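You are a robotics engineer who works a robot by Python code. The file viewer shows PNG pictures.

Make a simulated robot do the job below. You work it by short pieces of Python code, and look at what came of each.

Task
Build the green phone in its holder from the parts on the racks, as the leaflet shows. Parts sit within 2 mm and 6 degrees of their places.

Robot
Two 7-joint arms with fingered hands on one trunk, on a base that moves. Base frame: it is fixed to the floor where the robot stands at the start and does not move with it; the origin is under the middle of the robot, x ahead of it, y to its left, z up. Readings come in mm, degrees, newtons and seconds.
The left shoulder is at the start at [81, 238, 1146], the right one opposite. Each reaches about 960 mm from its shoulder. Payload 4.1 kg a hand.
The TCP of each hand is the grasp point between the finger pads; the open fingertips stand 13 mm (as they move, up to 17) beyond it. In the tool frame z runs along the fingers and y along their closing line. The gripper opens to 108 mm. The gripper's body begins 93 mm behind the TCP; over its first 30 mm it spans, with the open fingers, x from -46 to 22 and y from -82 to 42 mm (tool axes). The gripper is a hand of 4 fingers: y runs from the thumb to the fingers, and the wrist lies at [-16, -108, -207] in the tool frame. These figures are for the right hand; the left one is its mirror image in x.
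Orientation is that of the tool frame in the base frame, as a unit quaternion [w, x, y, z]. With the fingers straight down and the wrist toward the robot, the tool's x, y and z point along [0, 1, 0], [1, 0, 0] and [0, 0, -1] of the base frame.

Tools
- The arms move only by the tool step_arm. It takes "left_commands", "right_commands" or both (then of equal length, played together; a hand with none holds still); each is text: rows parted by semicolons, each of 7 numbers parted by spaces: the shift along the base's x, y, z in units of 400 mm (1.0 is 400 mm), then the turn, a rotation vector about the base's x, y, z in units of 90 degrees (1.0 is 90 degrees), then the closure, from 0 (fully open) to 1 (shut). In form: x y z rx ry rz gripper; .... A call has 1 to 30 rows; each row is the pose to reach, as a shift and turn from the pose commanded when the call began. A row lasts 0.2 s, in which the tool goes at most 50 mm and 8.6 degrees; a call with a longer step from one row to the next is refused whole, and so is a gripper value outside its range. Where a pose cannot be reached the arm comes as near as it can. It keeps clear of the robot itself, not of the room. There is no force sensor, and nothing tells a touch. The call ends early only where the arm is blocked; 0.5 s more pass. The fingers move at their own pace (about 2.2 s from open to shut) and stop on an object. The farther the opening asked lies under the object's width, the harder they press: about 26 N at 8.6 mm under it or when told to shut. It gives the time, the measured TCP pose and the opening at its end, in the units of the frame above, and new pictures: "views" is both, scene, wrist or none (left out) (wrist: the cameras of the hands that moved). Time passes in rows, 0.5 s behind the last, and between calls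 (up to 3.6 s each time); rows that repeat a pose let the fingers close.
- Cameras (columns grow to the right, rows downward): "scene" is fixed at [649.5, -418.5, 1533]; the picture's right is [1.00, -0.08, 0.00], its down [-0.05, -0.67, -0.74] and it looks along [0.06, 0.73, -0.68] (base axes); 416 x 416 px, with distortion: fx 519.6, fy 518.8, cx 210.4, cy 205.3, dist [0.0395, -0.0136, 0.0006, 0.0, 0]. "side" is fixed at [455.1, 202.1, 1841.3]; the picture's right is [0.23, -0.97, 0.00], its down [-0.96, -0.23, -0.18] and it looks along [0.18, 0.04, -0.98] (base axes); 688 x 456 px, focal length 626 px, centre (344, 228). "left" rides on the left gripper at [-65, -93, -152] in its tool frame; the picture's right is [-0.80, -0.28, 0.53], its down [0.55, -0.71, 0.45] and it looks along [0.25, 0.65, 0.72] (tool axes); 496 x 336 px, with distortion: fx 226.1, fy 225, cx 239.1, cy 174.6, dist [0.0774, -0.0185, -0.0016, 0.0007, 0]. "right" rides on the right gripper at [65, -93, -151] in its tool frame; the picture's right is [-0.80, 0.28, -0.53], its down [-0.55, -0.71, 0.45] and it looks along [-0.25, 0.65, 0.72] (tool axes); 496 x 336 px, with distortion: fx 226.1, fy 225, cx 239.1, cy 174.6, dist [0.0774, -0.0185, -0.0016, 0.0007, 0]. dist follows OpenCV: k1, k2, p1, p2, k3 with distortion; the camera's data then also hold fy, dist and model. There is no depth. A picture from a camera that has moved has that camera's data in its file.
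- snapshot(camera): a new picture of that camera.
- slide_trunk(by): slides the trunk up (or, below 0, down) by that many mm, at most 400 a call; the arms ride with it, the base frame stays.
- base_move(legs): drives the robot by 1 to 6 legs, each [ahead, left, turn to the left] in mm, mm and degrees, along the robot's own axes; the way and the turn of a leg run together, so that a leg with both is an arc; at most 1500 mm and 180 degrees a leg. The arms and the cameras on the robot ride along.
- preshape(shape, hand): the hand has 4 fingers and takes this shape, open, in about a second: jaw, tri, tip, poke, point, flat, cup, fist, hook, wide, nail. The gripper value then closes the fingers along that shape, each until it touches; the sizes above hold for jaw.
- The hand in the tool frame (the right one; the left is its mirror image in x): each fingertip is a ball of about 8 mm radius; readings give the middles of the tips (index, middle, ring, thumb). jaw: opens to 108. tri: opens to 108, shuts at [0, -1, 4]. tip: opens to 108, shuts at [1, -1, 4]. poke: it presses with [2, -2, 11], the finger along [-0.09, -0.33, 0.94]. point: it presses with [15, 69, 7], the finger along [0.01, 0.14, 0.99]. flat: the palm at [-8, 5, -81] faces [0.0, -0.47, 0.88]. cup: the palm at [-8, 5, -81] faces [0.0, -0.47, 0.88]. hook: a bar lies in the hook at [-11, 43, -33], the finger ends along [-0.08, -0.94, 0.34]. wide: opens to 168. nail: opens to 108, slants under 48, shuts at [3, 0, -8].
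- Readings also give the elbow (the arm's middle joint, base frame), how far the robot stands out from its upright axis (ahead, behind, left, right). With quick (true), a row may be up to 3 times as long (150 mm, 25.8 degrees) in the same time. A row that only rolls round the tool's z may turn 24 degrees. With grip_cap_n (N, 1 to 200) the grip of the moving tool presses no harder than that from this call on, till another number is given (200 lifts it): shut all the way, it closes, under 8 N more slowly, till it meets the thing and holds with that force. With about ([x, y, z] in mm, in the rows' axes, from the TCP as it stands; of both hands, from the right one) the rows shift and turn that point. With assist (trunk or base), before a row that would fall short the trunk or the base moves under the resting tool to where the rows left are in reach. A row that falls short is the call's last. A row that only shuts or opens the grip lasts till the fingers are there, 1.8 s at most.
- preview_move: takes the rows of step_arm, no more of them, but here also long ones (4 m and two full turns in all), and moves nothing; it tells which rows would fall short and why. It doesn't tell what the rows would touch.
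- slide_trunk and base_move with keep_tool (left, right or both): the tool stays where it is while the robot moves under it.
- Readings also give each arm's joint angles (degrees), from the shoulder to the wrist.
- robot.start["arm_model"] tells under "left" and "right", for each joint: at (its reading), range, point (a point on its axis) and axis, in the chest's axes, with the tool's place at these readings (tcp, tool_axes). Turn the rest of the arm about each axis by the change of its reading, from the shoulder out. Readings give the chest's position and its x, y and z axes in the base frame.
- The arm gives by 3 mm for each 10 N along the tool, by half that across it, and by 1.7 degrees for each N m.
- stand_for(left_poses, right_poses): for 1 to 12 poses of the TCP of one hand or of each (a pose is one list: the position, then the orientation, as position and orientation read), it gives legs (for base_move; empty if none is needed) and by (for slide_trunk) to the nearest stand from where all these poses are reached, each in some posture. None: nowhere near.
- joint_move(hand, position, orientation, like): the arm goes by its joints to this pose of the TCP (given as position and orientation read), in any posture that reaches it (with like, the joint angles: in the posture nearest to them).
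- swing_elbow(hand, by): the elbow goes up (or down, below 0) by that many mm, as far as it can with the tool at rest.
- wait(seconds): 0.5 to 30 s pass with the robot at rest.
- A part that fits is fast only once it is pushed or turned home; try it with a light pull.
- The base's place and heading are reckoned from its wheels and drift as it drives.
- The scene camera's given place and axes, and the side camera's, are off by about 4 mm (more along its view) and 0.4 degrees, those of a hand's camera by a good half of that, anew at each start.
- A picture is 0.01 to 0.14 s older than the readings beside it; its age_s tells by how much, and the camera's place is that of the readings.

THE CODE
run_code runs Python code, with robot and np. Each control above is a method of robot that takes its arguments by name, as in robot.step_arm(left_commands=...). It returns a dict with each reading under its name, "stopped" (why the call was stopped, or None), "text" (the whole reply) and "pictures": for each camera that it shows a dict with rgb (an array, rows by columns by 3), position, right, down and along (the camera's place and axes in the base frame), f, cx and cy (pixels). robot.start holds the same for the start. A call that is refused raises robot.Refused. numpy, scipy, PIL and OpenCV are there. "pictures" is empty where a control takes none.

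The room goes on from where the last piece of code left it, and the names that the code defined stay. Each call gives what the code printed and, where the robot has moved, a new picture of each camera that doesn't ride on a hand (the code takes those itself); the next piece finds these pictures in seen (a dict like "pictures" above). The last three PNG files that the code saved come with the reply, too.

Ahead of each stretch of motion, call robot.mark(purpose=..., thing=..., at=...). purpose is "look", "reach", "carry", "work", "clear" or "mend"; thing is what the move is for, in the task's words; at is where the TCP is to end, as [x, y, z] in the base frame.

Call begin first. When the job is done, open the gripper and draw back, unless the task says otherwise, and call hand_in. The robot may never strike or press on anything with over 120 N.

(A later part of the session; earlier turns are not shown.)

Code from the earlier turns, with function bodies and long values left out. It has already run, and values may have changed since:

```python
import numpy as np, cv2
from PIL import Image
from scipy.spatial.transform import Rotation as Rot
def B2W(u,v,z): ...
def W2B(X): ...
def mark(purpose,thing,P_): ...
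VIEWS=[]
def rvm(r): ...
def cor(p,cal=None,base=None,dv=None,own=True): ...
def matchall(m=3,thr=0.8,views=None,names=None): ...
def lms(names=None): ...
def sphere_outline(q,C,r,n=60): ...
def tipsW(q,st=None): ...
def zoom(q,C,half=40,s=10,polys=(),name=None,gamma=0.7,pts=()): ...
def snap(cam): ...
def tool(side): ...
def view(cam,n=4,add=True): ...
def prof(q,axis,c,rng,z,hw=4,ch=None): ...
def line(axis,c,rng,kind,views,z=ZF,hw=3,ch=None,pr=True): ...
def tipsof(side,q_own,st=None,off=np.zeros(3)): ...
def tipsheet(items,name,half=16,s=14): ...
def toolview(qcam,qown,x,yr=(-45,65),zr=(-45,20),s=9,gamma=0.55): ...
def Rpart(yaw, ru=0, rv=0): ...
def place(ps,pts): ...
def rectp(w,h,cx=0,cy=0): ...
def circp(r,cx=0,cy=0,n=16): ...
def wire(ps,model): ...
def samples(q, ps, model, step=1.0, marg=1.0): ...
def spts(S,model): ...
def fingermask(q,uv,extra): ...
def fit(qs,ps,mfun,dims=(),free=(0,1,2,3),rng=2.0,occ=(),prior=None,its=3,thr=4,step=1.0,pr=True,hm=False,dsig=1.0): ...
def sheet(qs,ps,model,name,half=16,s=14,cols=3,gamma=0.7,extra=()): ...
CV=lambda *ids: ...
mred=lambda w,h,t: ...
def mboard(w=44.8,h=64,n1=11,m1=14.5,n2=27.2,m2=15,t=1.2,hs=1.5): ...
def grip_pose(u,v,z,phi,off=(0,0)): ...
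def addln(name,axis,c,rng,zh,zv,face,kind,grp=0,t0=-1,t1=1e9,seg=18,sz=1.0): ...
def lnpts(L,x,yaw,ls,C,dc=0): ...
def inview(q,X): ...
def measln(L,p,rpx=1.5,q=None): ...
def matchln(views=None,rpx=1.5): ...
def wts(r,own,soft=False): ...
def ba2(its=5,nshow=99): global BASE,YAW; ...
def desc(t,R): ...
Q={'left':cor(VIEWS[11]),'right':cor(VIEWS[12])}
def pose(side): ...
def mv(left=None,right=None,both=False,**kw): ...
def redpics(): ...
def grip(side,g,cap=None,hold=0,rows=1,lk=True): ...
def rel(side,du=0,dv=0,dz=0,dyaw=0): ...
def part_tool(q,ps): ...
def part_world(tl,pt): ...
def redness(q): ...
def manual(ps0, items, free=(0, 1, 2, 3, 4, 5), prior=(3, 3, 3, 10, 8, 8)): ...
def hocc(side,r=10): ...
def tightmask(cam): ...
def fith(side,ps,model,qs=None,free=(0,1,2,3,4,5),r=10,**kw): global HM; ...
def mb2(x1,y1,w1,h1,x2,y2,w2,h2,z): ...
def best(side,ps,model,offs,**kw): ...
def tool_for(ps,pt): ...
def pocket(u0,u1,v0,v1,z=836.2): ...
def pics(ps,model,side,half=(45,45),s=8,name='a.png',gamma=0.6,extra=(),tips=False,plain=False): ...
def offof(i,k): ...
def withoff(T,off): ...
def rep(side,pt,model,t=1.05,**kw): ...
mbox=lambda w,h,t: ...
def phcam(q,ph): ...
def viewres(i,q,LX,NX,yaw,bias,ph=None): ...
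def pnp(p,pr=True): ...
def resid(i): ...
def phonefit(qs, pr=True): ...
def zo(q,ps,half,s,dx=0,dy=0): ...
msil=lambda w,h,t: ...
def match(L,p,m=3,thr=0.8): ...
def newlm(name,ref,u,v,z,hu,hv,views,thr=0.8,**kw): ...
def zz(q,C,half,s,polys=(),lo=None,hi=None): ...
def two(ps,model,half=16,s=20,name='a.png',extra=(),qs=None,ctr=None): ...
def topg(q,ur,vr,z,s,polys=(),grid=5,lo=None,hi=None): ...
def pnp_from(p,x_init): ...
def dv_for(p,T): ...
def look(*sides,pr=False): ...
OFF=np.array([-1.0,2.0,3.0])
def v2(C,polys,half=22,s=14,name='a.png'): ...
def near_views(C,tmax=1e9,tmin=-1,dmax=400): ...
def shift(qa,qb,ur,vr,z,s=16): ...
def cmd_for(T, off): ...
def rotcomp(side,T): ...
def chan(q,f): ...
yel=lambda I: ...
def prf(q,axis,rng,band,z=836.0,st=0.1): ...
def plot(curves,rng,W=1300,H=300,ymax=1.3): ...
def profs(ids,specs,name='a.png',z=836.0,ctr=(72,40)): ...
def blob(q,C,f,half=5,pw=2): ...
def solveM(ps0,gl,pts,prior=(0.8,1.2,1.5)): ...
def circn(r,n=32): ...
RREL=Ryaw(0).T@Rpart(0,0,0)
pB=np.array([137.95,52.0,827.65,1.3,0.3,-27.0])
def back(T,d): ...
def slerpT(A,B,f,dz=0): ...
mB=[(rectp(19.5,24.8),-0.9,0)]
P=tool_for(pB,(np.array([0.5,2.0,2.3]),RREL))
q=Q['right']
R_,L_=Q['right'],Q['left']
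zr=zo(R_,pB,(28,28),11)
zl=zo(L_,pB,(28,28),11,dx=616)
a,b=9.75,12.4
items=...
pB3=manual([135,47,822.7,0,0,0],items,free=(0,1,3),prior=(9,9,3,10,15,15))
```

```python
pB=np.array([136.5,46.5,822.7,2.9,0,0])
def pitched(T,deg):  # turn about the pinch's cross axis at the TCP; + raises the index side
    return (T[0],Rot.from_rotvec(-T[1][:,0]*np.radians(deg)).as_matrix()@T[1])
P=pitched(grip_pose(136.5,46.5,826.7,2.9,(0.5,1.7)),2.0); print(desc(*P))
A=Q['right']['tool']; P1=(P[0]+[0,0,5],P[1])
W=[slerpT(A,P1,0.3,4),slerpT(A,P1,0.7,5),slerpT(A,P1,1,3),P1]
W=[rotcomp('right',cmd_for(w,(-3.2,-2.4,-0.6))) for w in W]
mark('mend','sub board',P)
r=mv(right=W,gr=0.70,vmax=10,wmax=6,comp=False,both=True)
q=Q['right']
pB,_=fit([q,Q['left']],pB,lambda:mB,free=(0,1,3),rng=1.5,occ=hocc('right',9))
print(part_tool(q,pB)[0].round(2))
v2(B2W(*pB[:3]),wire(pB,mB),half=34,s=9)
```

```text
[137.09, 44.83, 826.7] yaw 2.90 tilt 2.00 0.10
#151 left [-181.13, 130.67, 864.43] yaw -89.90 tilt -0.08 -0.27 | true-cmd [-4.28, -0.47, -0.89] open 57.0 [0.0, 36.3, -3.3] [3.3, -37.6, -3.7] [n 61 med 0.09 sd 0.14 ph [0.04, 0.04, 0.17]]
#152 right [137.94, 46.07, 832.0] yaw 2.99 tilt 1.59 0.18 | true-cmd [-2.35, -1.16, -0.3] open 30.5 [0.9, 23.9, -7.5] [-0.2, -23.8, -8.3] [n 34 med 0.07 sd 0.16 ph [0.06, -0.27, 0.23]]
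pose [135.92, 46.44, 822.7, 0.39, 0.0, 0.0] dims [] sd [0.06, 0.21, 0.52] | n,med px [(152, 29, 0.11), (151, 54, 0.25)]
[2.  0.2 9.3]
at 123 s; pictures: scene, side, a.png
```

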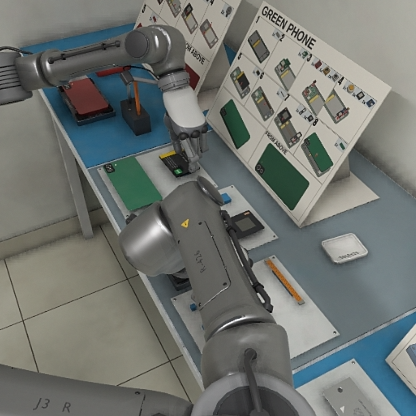

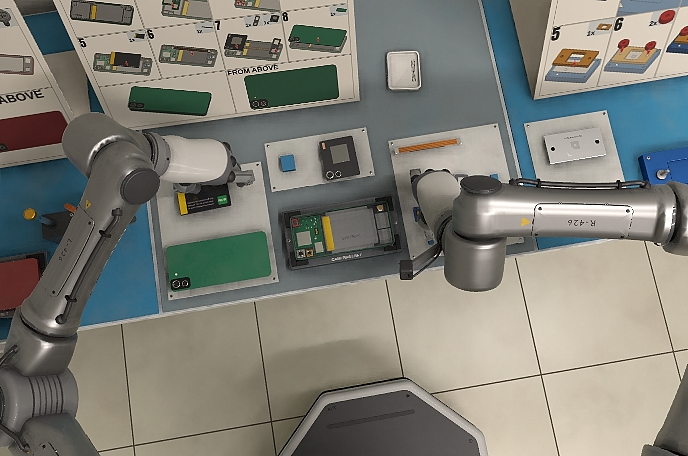

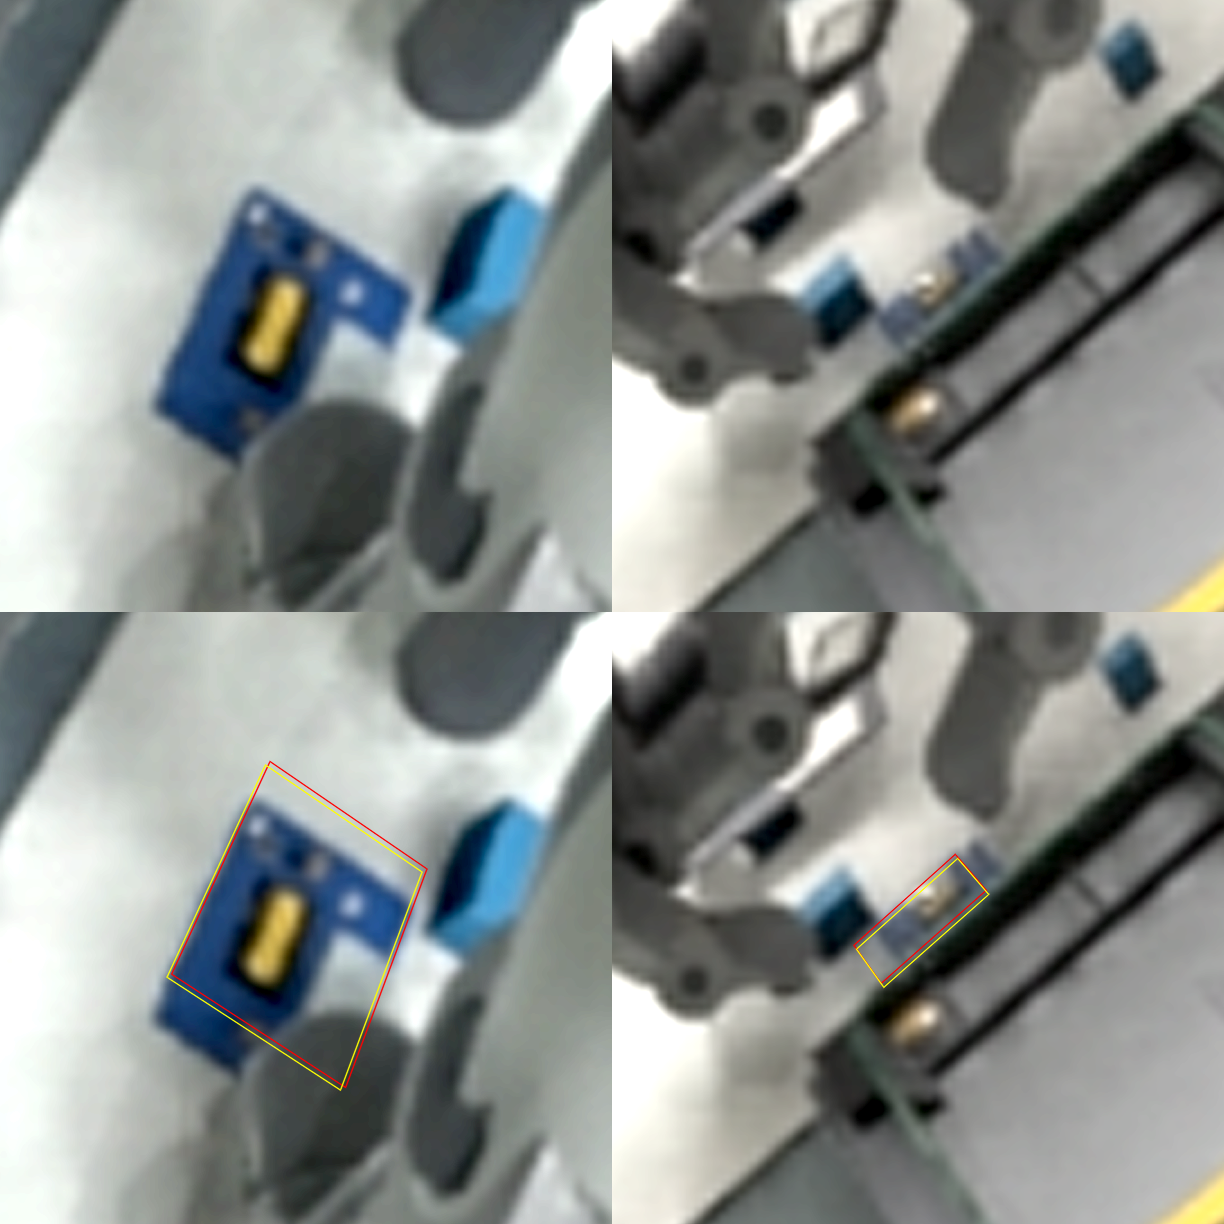

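```python
pB[1]-=4.6
pB,_=fit([q,Q['left']],pB,lambda:mB,free=(0,1,3),rng=1.5,occ=hocc('right',9))
_=fit([q,Q['left']],pB,lambda:mB,free=(0,1,2,3,4,5),rng=1.5,occ=hocc('right',9))
print(part_tool(q,pB)[0].round(2))
v2(B2W(*pB[:3]),wire(pB,mB),half=34,s=9)
Image.fromarray(toolview(Q['left'],q,0.5,yr=(-45,65),zr=(-30,20),s=11)).save('b.png')
```

```text
pose [135.96, 42.04, 822.7, 0.72, 0.0, 0.0] dims [] sd [0.05, 0.06, 0.36] | n,med px [(152, 57, 0.13), (151, 77, 0.13)]
pose [135.99, 42.03, 822.71, 0.76, 0.74, -1.36] dims [] sd [0.07, 0.07, 0.1, 0.37, 0.46, 0.55] | n,med px [(152, 57, 0.13), (151, 77, 0.14)]
[ 2.2 -4.2  9.2]
at 123 s; pictures: a.png, b.png
```

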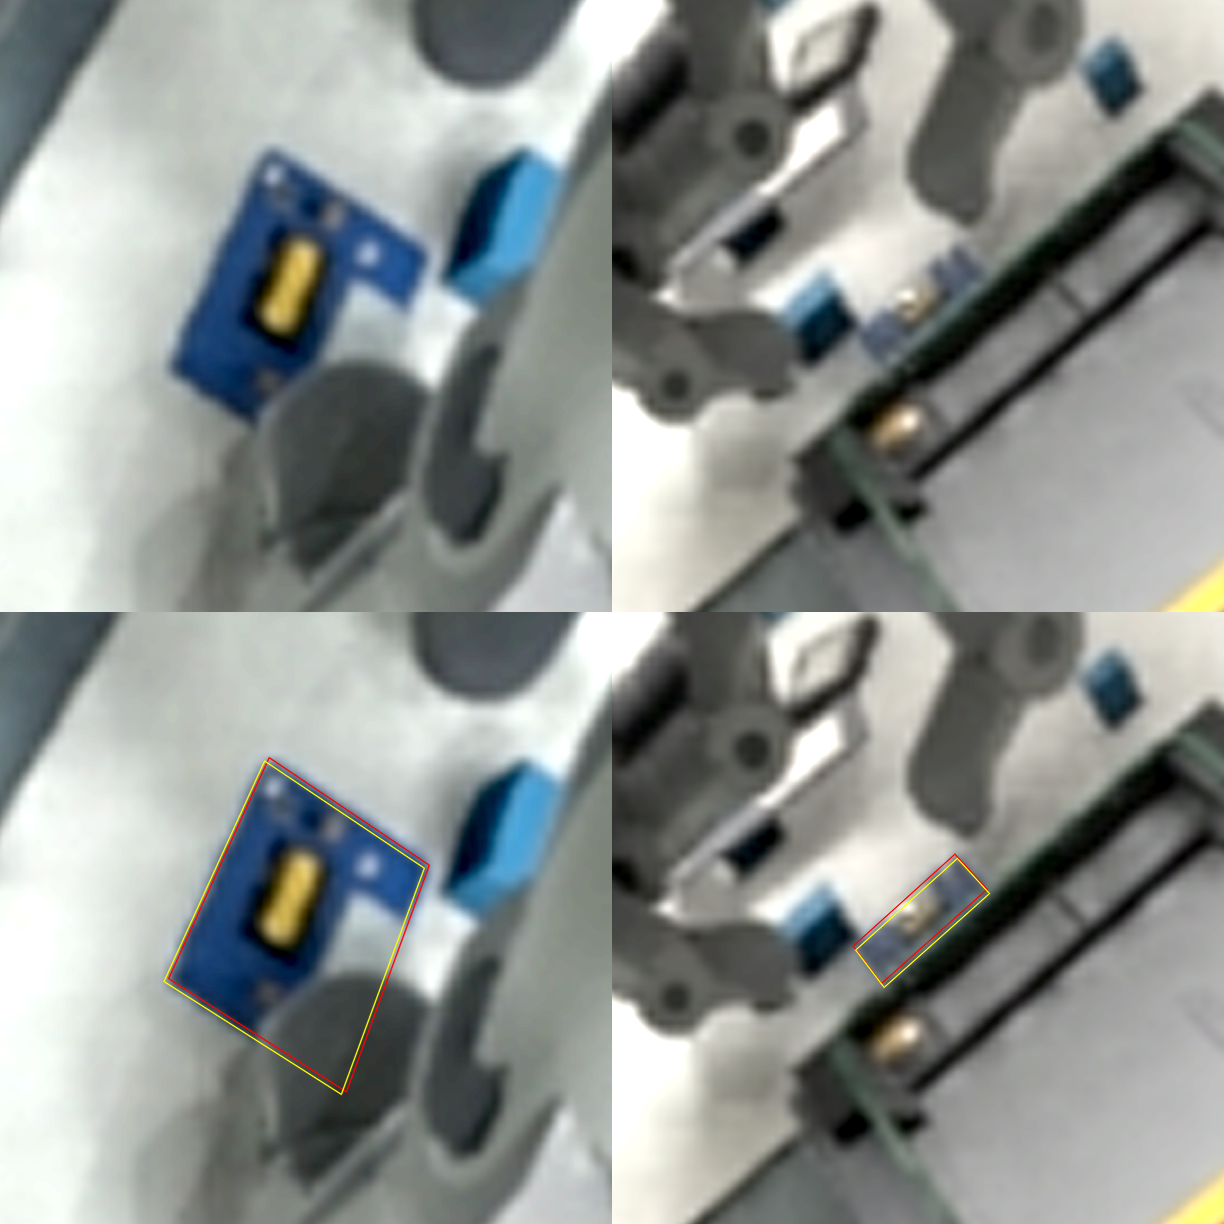

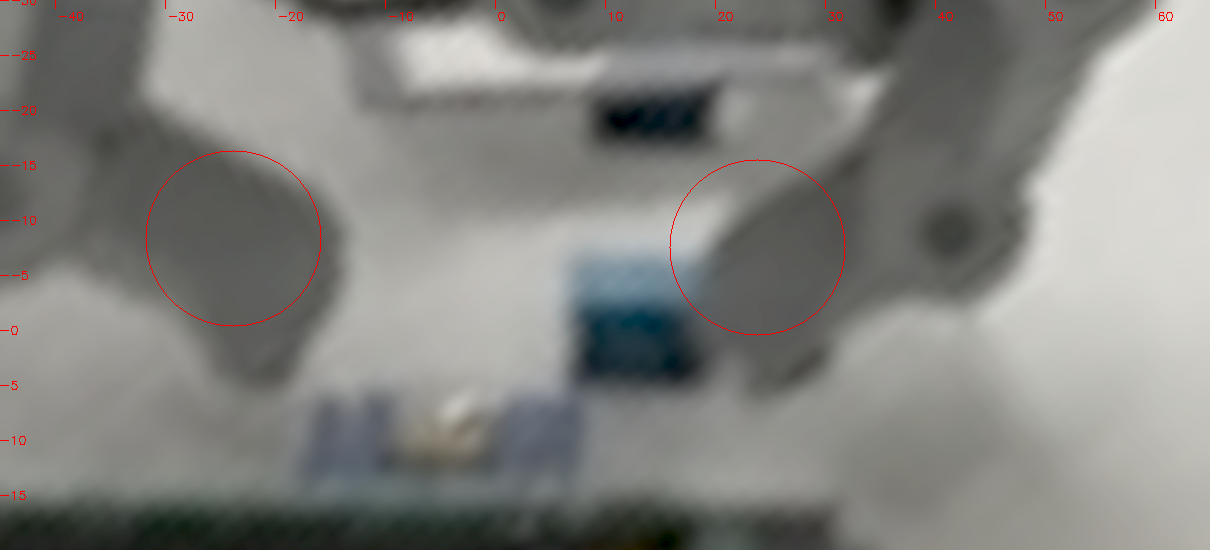

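```python
P=pitched(grip_pose(136.0,42.05,824.9,0.75,(0.6,1.3)),1.7)
r=mv(right=[(P[0]+[0,0,5.5],P[1]),P],vmax=5,both=True)
q=Q['right']; print(part_tool(q,pB)[0].round(2))
v2(B2W(*pB[:3]),wire(pB,mB),half=34,s=9)
Image.fromarray(toolview(Q['left'],q,0.5,yr=(-45,65),zr=(-30,20),s=11)).save('b.png')
```

```text
#153 left [-181.04, 130.43, 864.75] yaw -89.90 tilt -0.05 -0.25 | true-cmd [-4.2, -0.71, -0.58] open 57.0 [0.0, 36.3, -3.3] [3.3, -37.6, -3.7] [n 61 med 0.09 sd 0.14 ph [0.08, 0.1, 0.2]]
#154 right [136.06, 40.15, 826.08] yaw 0.77 tilt 1.56 -0.03 | true-cmd [-2.91, -1.77, 0.88] open 31.4 [0.9, 23.9, -7.5] [-0.2, -23.8, -8.3] [n 38 med 0.08 sd 0.15 ph [-0.04, -0.42, 0.12]]
[0.1 1.8 3.4]
at 124 s; pictures: scene, side, a.png, b.png
```

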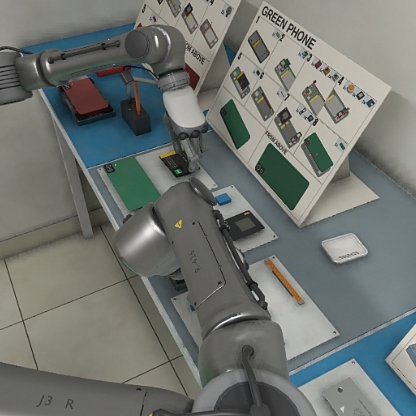

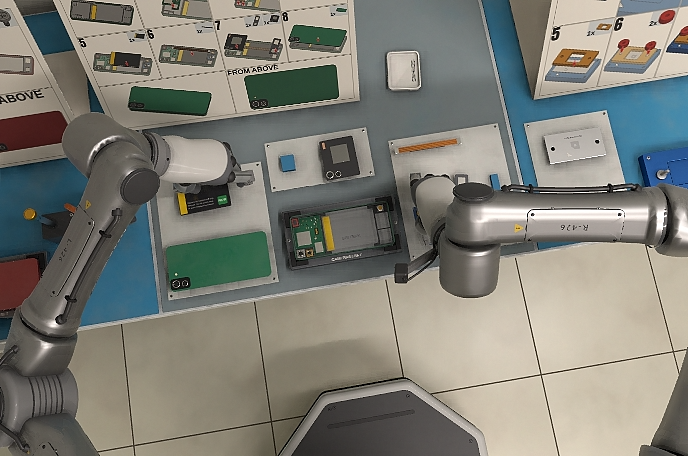

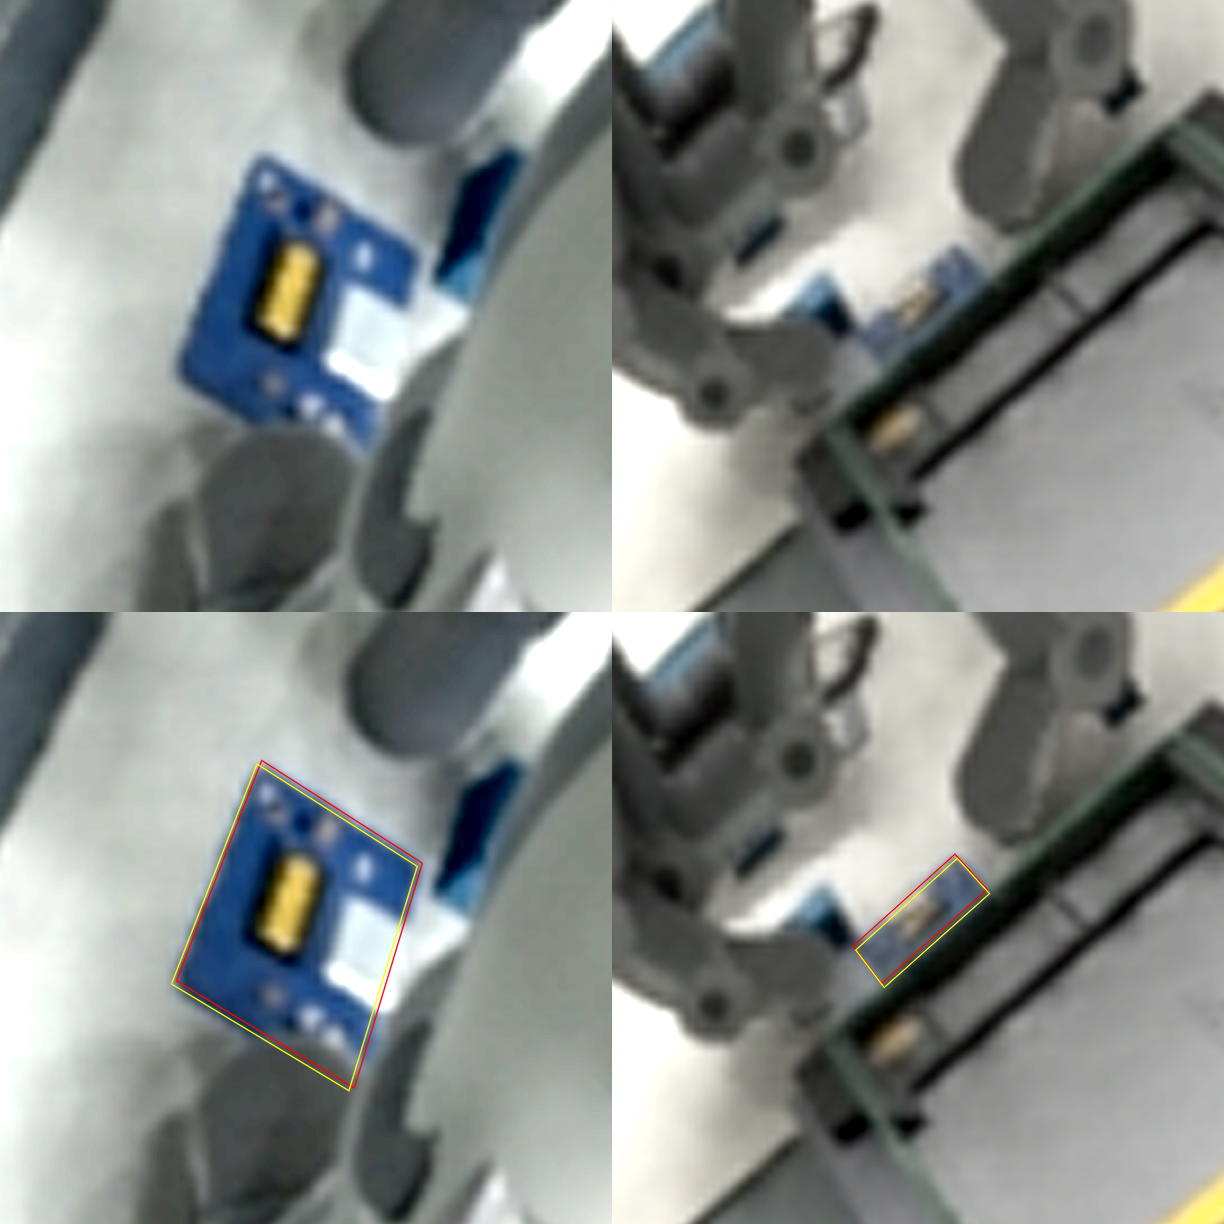

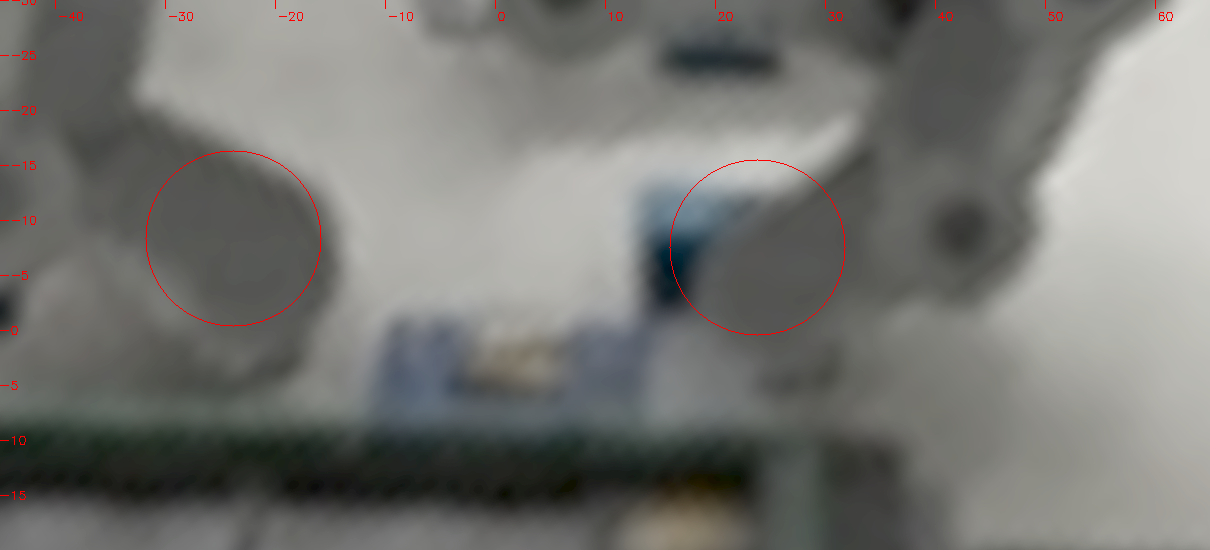

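```python
r=grip('right',1.0,cap=5.0)
q=Q['right']
v2(B2W(*pB[:3]),wire(pB,mB),half=28,s=11)
Image.fromarray(toolview(Q['left'],q,0.5,yr=(-45,65),zr=(-30,20),s=11)).save('b.png')
```

```text
#155 left [-180.94, 130.27, 864.66] yaw -89.89 tilt -0.02 -0.25 | true-cmd [-4.1, -0.87, -0.67] open 57.0 [0.0, 36.3, -3.3] [3.3, -37.6, -3.7] [n 59 med 0.09 sd 0.15 ph [0.03, 0.08, 0.18]]
#156 right [136.19, 39.96, 825.89] yaw 0.74 tilt 1.52 -0.13 | true-cmd [-2.77, -1.96, 0.7] open 18.9 [1.6, 16.7, -6.6] [1.0, -18.5, -8.7] [n 38 med 0.07 sd 0.16 ph [0.01, -0.51, 0.21]]
at 125 s; pictures: scene, side, a.png, b.png
```

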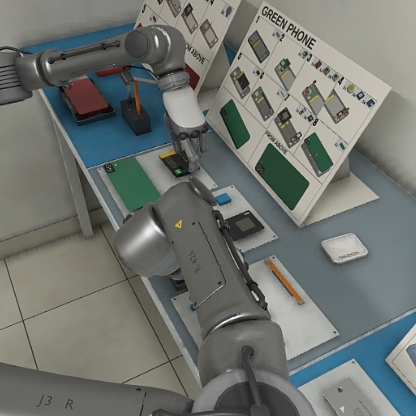

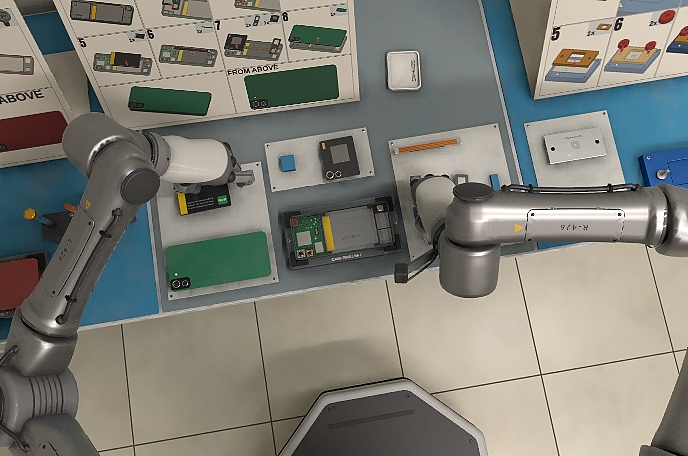

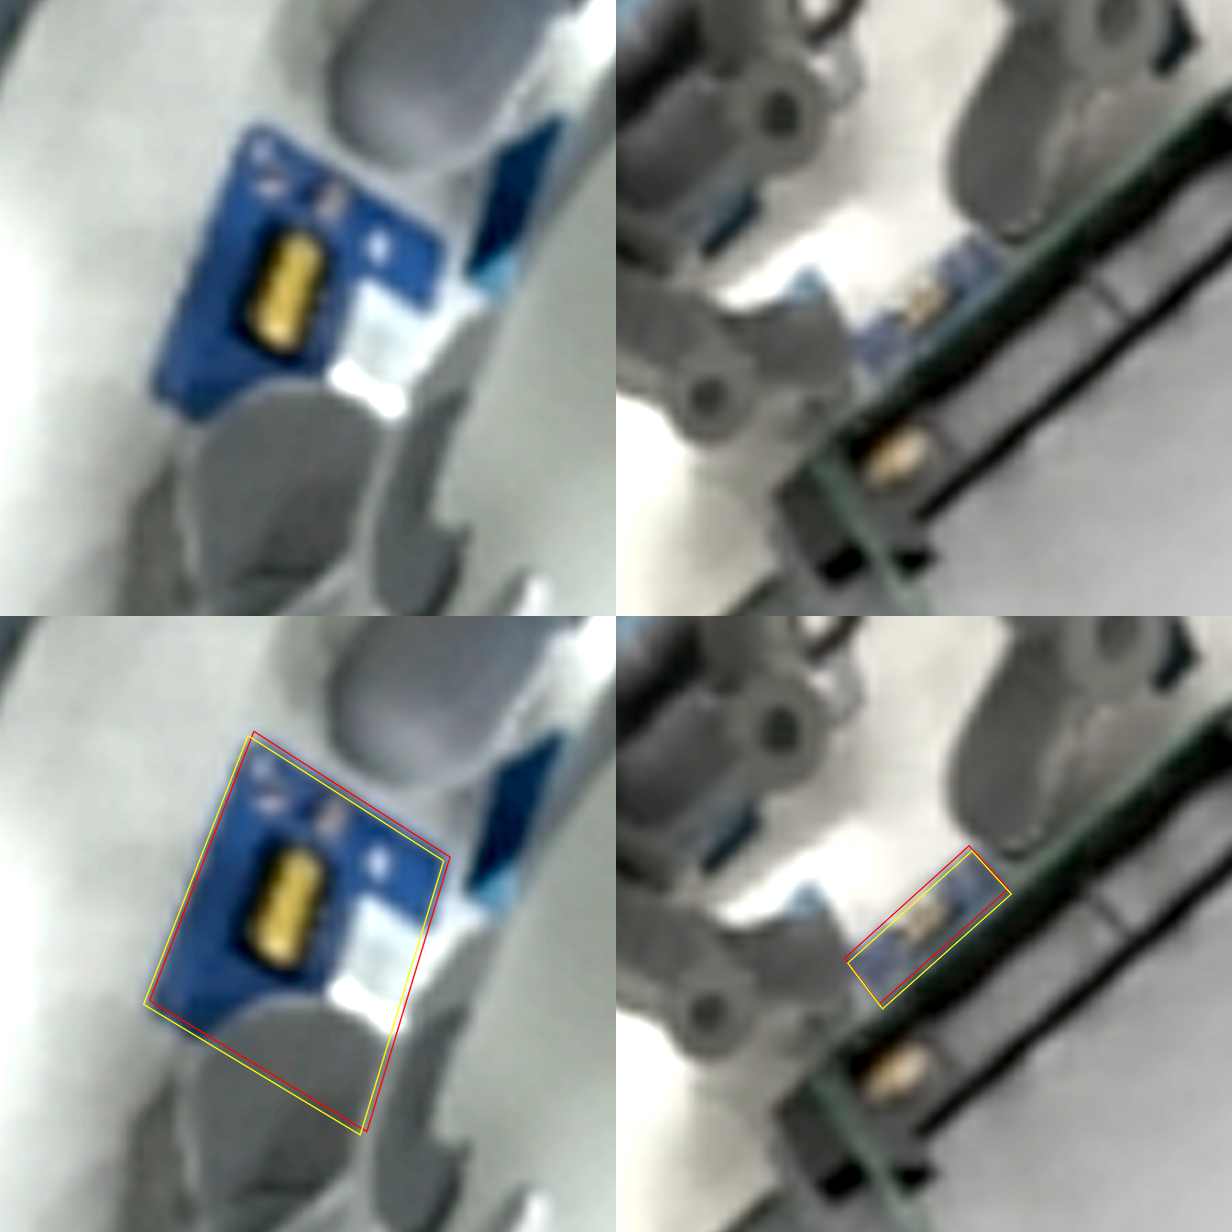

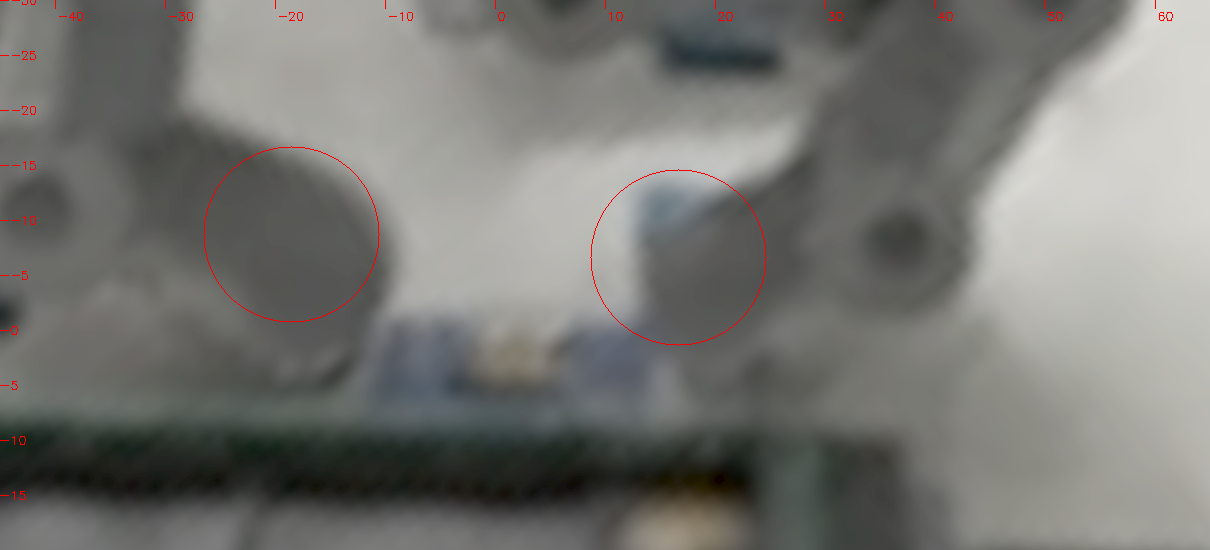

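```python
mark('carry','sub board',B2W(72.5,36.5,846))
r=mv(right=[rel('right',0,0,26)],vmax=7,comp=False,both=True)
q=Q['right']; ptB=(np.array([0.2,1.9,4.0]),cor(VIEWS[156])['tool'][1].T@Rpart(0.75,0,0)); psB=part_world(q['tool'],ptB); print(psB.round(2))
v2(B2W(*psB[:3]),wire(psB,mB),half=28,s=11)
```

```text
#157 left [-180.96, 130.67, 864.52] yaw -89.93 tilt -0.06 -0.27 | true-cmd [-4.11, -0.47, -0.81] open 57.0 [0.0, 36.3, -3.3] [3.3, -37.6, -3.7] [n 61 med 0.09 sd 0.14 ph [0.01, 0.05, 0.18]]
#158 right [136.35, 39.93, 849.65] yaw 0.81 tilt 1.59 -0.06 | true-cmd [-2.61, -1.99, -1.54] open 18.6 [2.7, 17.0, -7.3] [1.0, -18.5, -8.7] [n 44 med 0.07 sd 0.16 ph [-0.05, -0.37, 0.19]]
[136.1  41.9 845.7   0.8   0.1   0.1]
at 127 s; pictures: scene, side, a.png
```

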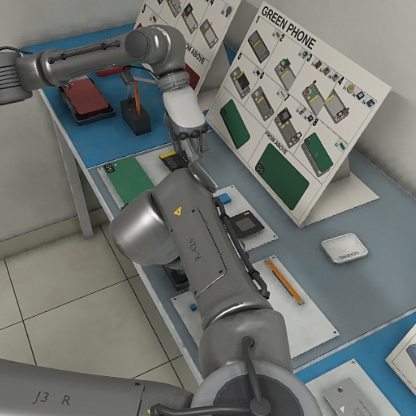

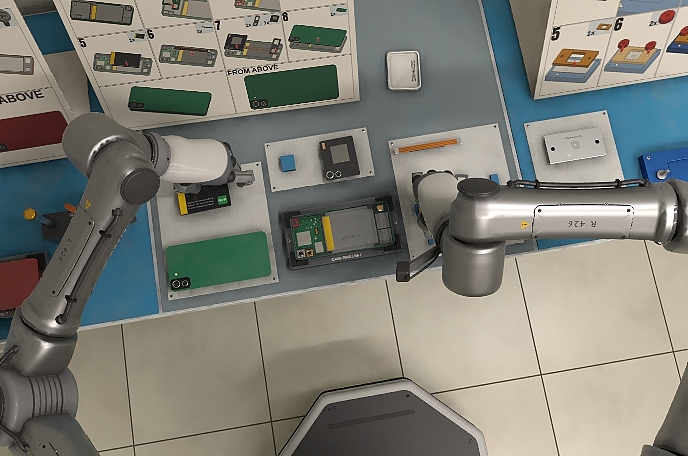

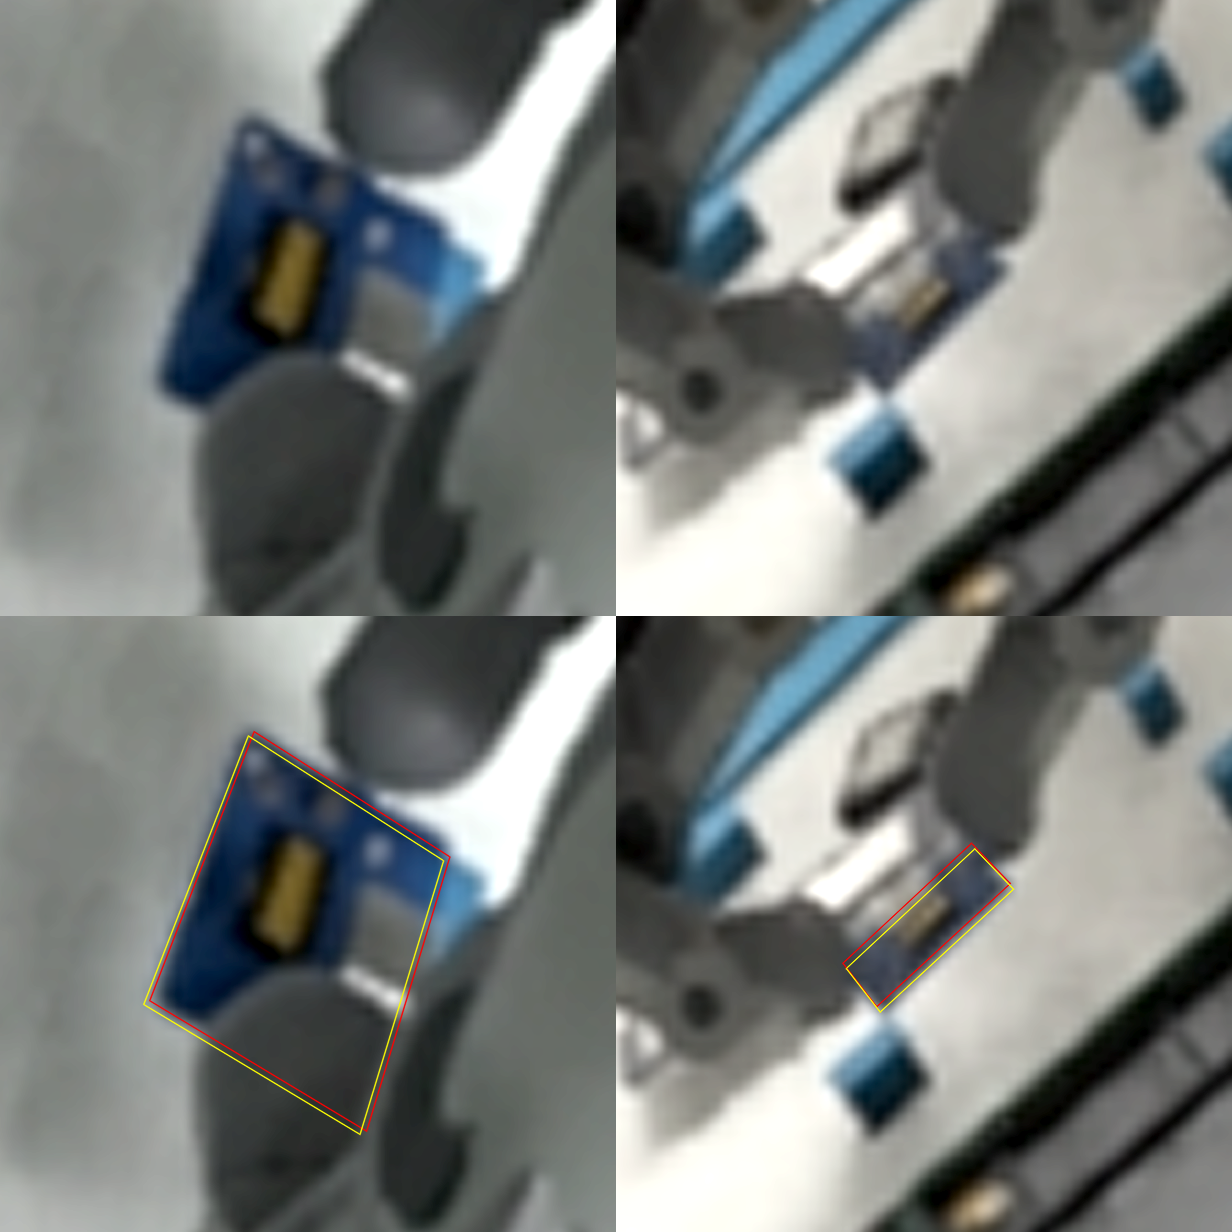

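```python
R_,L_=Q['right'],Q['left']
blu=lambda I:4*(I[...,2]-I[...,0])+30
zr=zo(R_,psB,(28,28),11); zl=zo(L_,psB,(28,28),11,dx=616)
a,b=9.75,12.4
items=[(R_,[-a,b,0],zr(247,114)),(R_,[-a,-b,-0.9],zr(157,388)),(R_,[a,b,0],zr(450,218)),(R_,[[-a,-b,-0.9],[a,-b,-0.9]],zr(195,407)),(L_,[-a,b,-0.9],zl(886,393)),(L_,[-a,-b,-0.9],zl(1008,270))]
p=manual(psB,items)
p,_=fit([R_,L_],p,lambda:mB,free=(0,1,2,3,4,5),rng=1.0,occ=hocc('right',9))
print(part_tool(R_,p)[0].round(2))
v2(B2W(*psB[:3]),wire(p,mB),half=28,s=11)
profs((152,158,157),(('u',(54,90),(5,20)),('u',(54,90),(30,47)),('v',(40,72),(66,78)),('v',(-8,32),(66,78))),name='b.png')
```

```text
manual [136.07, 42.56, 846.51, 4.21, -1.63, -2.76] res [-0.3, -0.8, -0.0, 0.3, 0.3, 0.4, 0.3, -1.1, 1.0, 0.1, -0.8]
pose [136.14, 42.45, 846.12, 2.97, -0.67, -2.69] dims [] sd [0.08, 0.1, 0.11, 0.42, 0.55, 0.53] | n,med px [(158, 49, 0.14), (157, 53, 0.13)]
[0.2 2.4 3.6]
at 127 s; pictures: a.png, b.png
```

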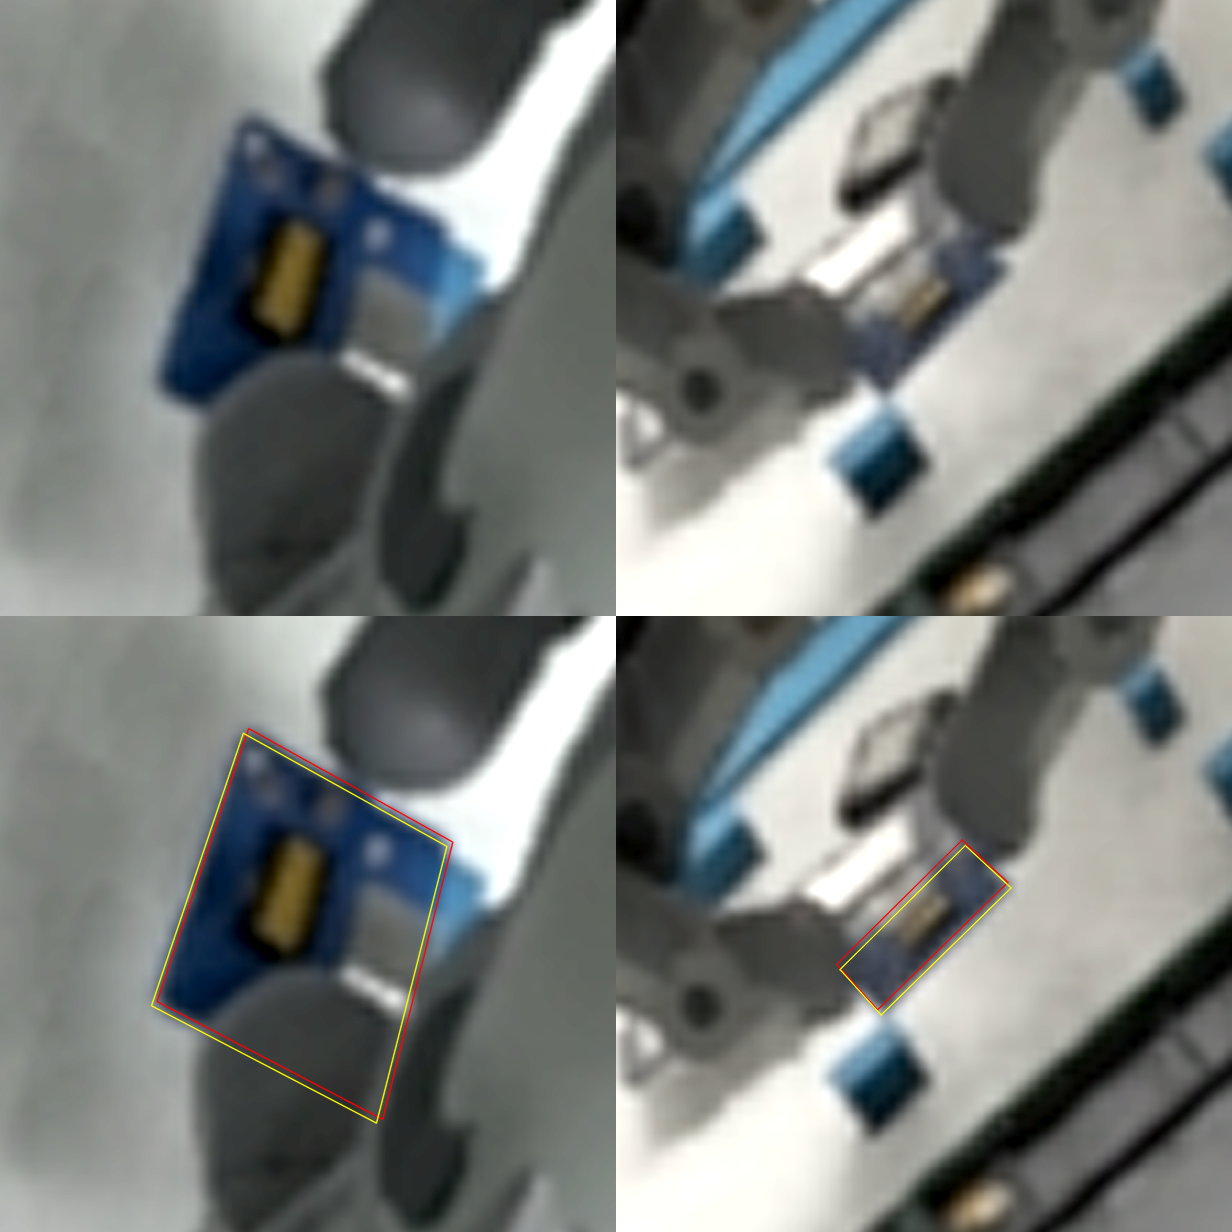

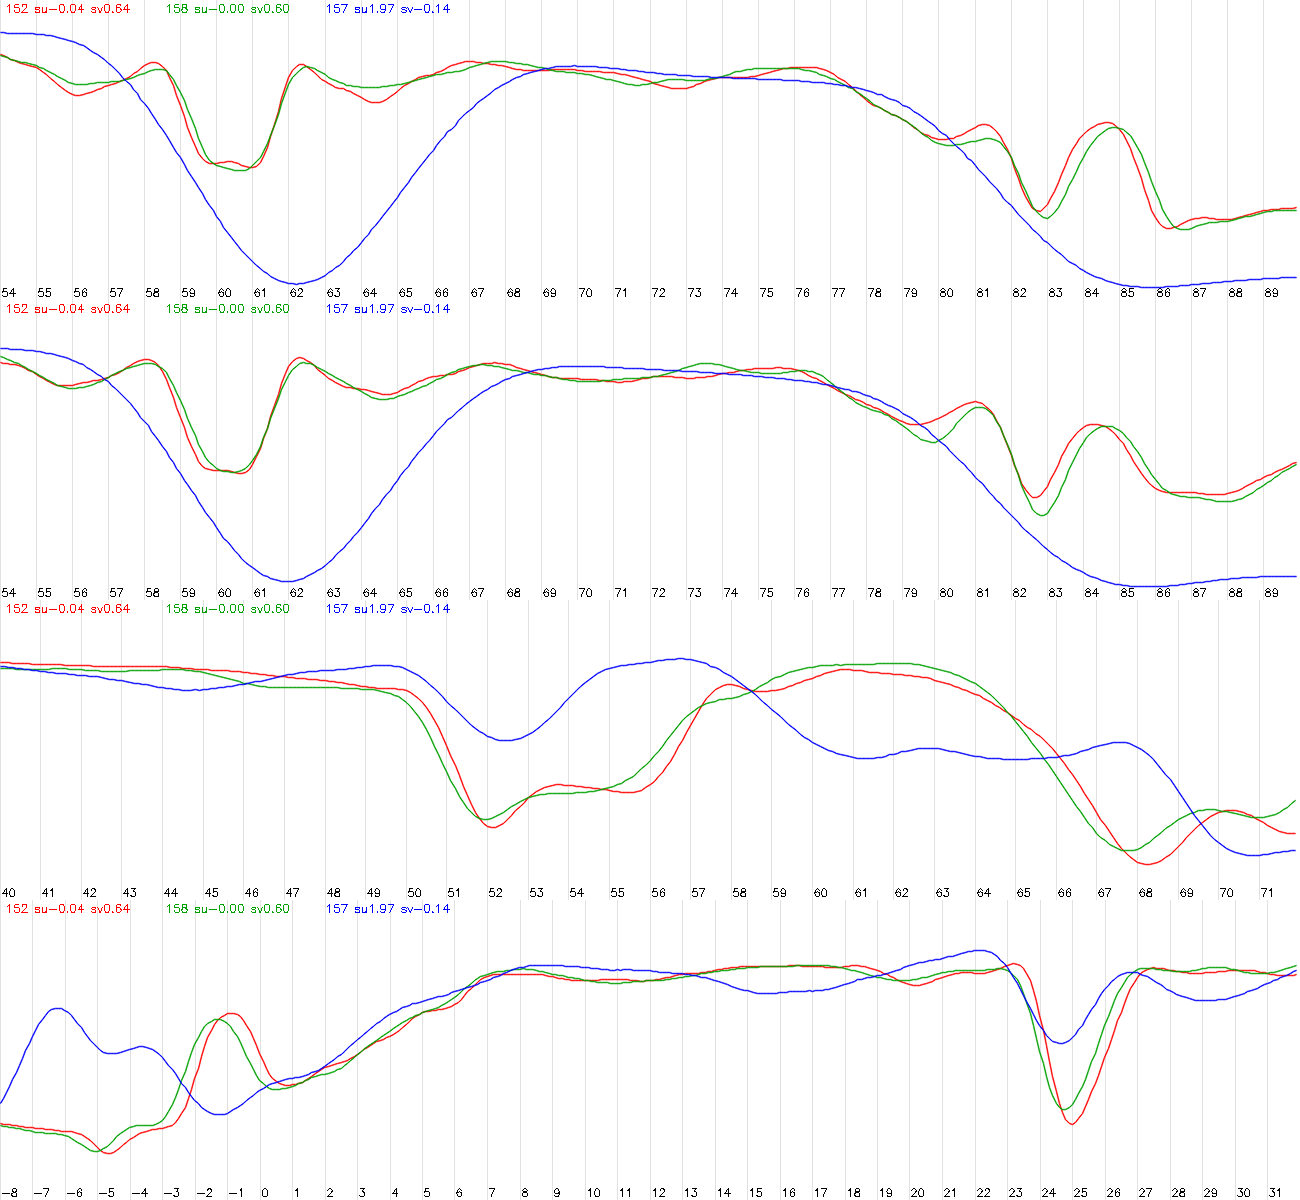

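```python
pB=np.array([136.1,42.5,846.2,3.3,-0.9,-2.7]); ptB=part_tool(Q['right'],pB)
T1=tool_for([71.7,38.15,845.5,0.3,2.0,0],ptB); A=Q['right']['tool']; print(desc(*T1))
W=[slerpT(A,T1,0.15,8),slerpT(A,T1,0.5,12),slerpT(A,T1,0.9,9),slerpT(A,T1,1,4),T1]
W=[rotcomp('right',cmd_for(w,(-2.3,-1.9,-0.6))) for w in W]
r=mv(right=W,vmax=16,both=True,comp=False)
def track(ps,pt,model,occr=9,rng=1.2,free=(0,1,2,3,4,5),f=None,side='right'):
    p0=part_world(Q[side]['tool'],pt); print('pred',p0.round(2).tolist())
    qs=[Q['right'],Q['left']]
    p,_=fit(qs if f is None else [chan(q,f) for q in qs],p0,lambda:model,free=free,rng=rng,occ=hocc(side,occr),prior=[1,1,1,3,3,3])
    return p0,p
psB,p=track(pB,ptB,mB)
v2(B2W(*psB[:3]),wire(p,mB)+[pocket(61.4,82.0,25.3,51.0,837.4)],half=26,s=12)
```

```text
[71.98, 35.39, 848.8] yaw -2.29 tilt 4.62 2.51
#159 left [-180.92, 130.47, 864.67] yaw -89.89 tilt -0.08 -0.23 | true-cmd [-4.08, -0.66, -0.66] open 57.0 [0.0, 36.3, -3.3] [3.3, -37.6, -3.7] [n 51 med 0.07 sd 0.15 ph [0.15, 0.08, 0.2]]
#160 right [71.95, 35.4, 848.34] yaw -2.18 tilt 4.76 2.42 | true-cmd [-2.33, -1.89, -1.06] open 18.6 [2.7, 17.0, -7.3] [1.0, -18.5, -8.7] [n 39 med 0.08 sd 0.24 ph [-0.08, -0.15, 0.17]]
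pred [71.67, 38.17, 845.04, 0.41, 2.15, -0.09]
pose [71.57, 38.06, 845.42, 1.37, 4.26, -1.09] dims [] sd [0.17, 0.14, 0.18, 0.82, 1.07, 0.91] | n,med px [(160, 28, 0.42), (159, 54, 0.37)]
at 129 s; pictures: scene, side, a.png
```

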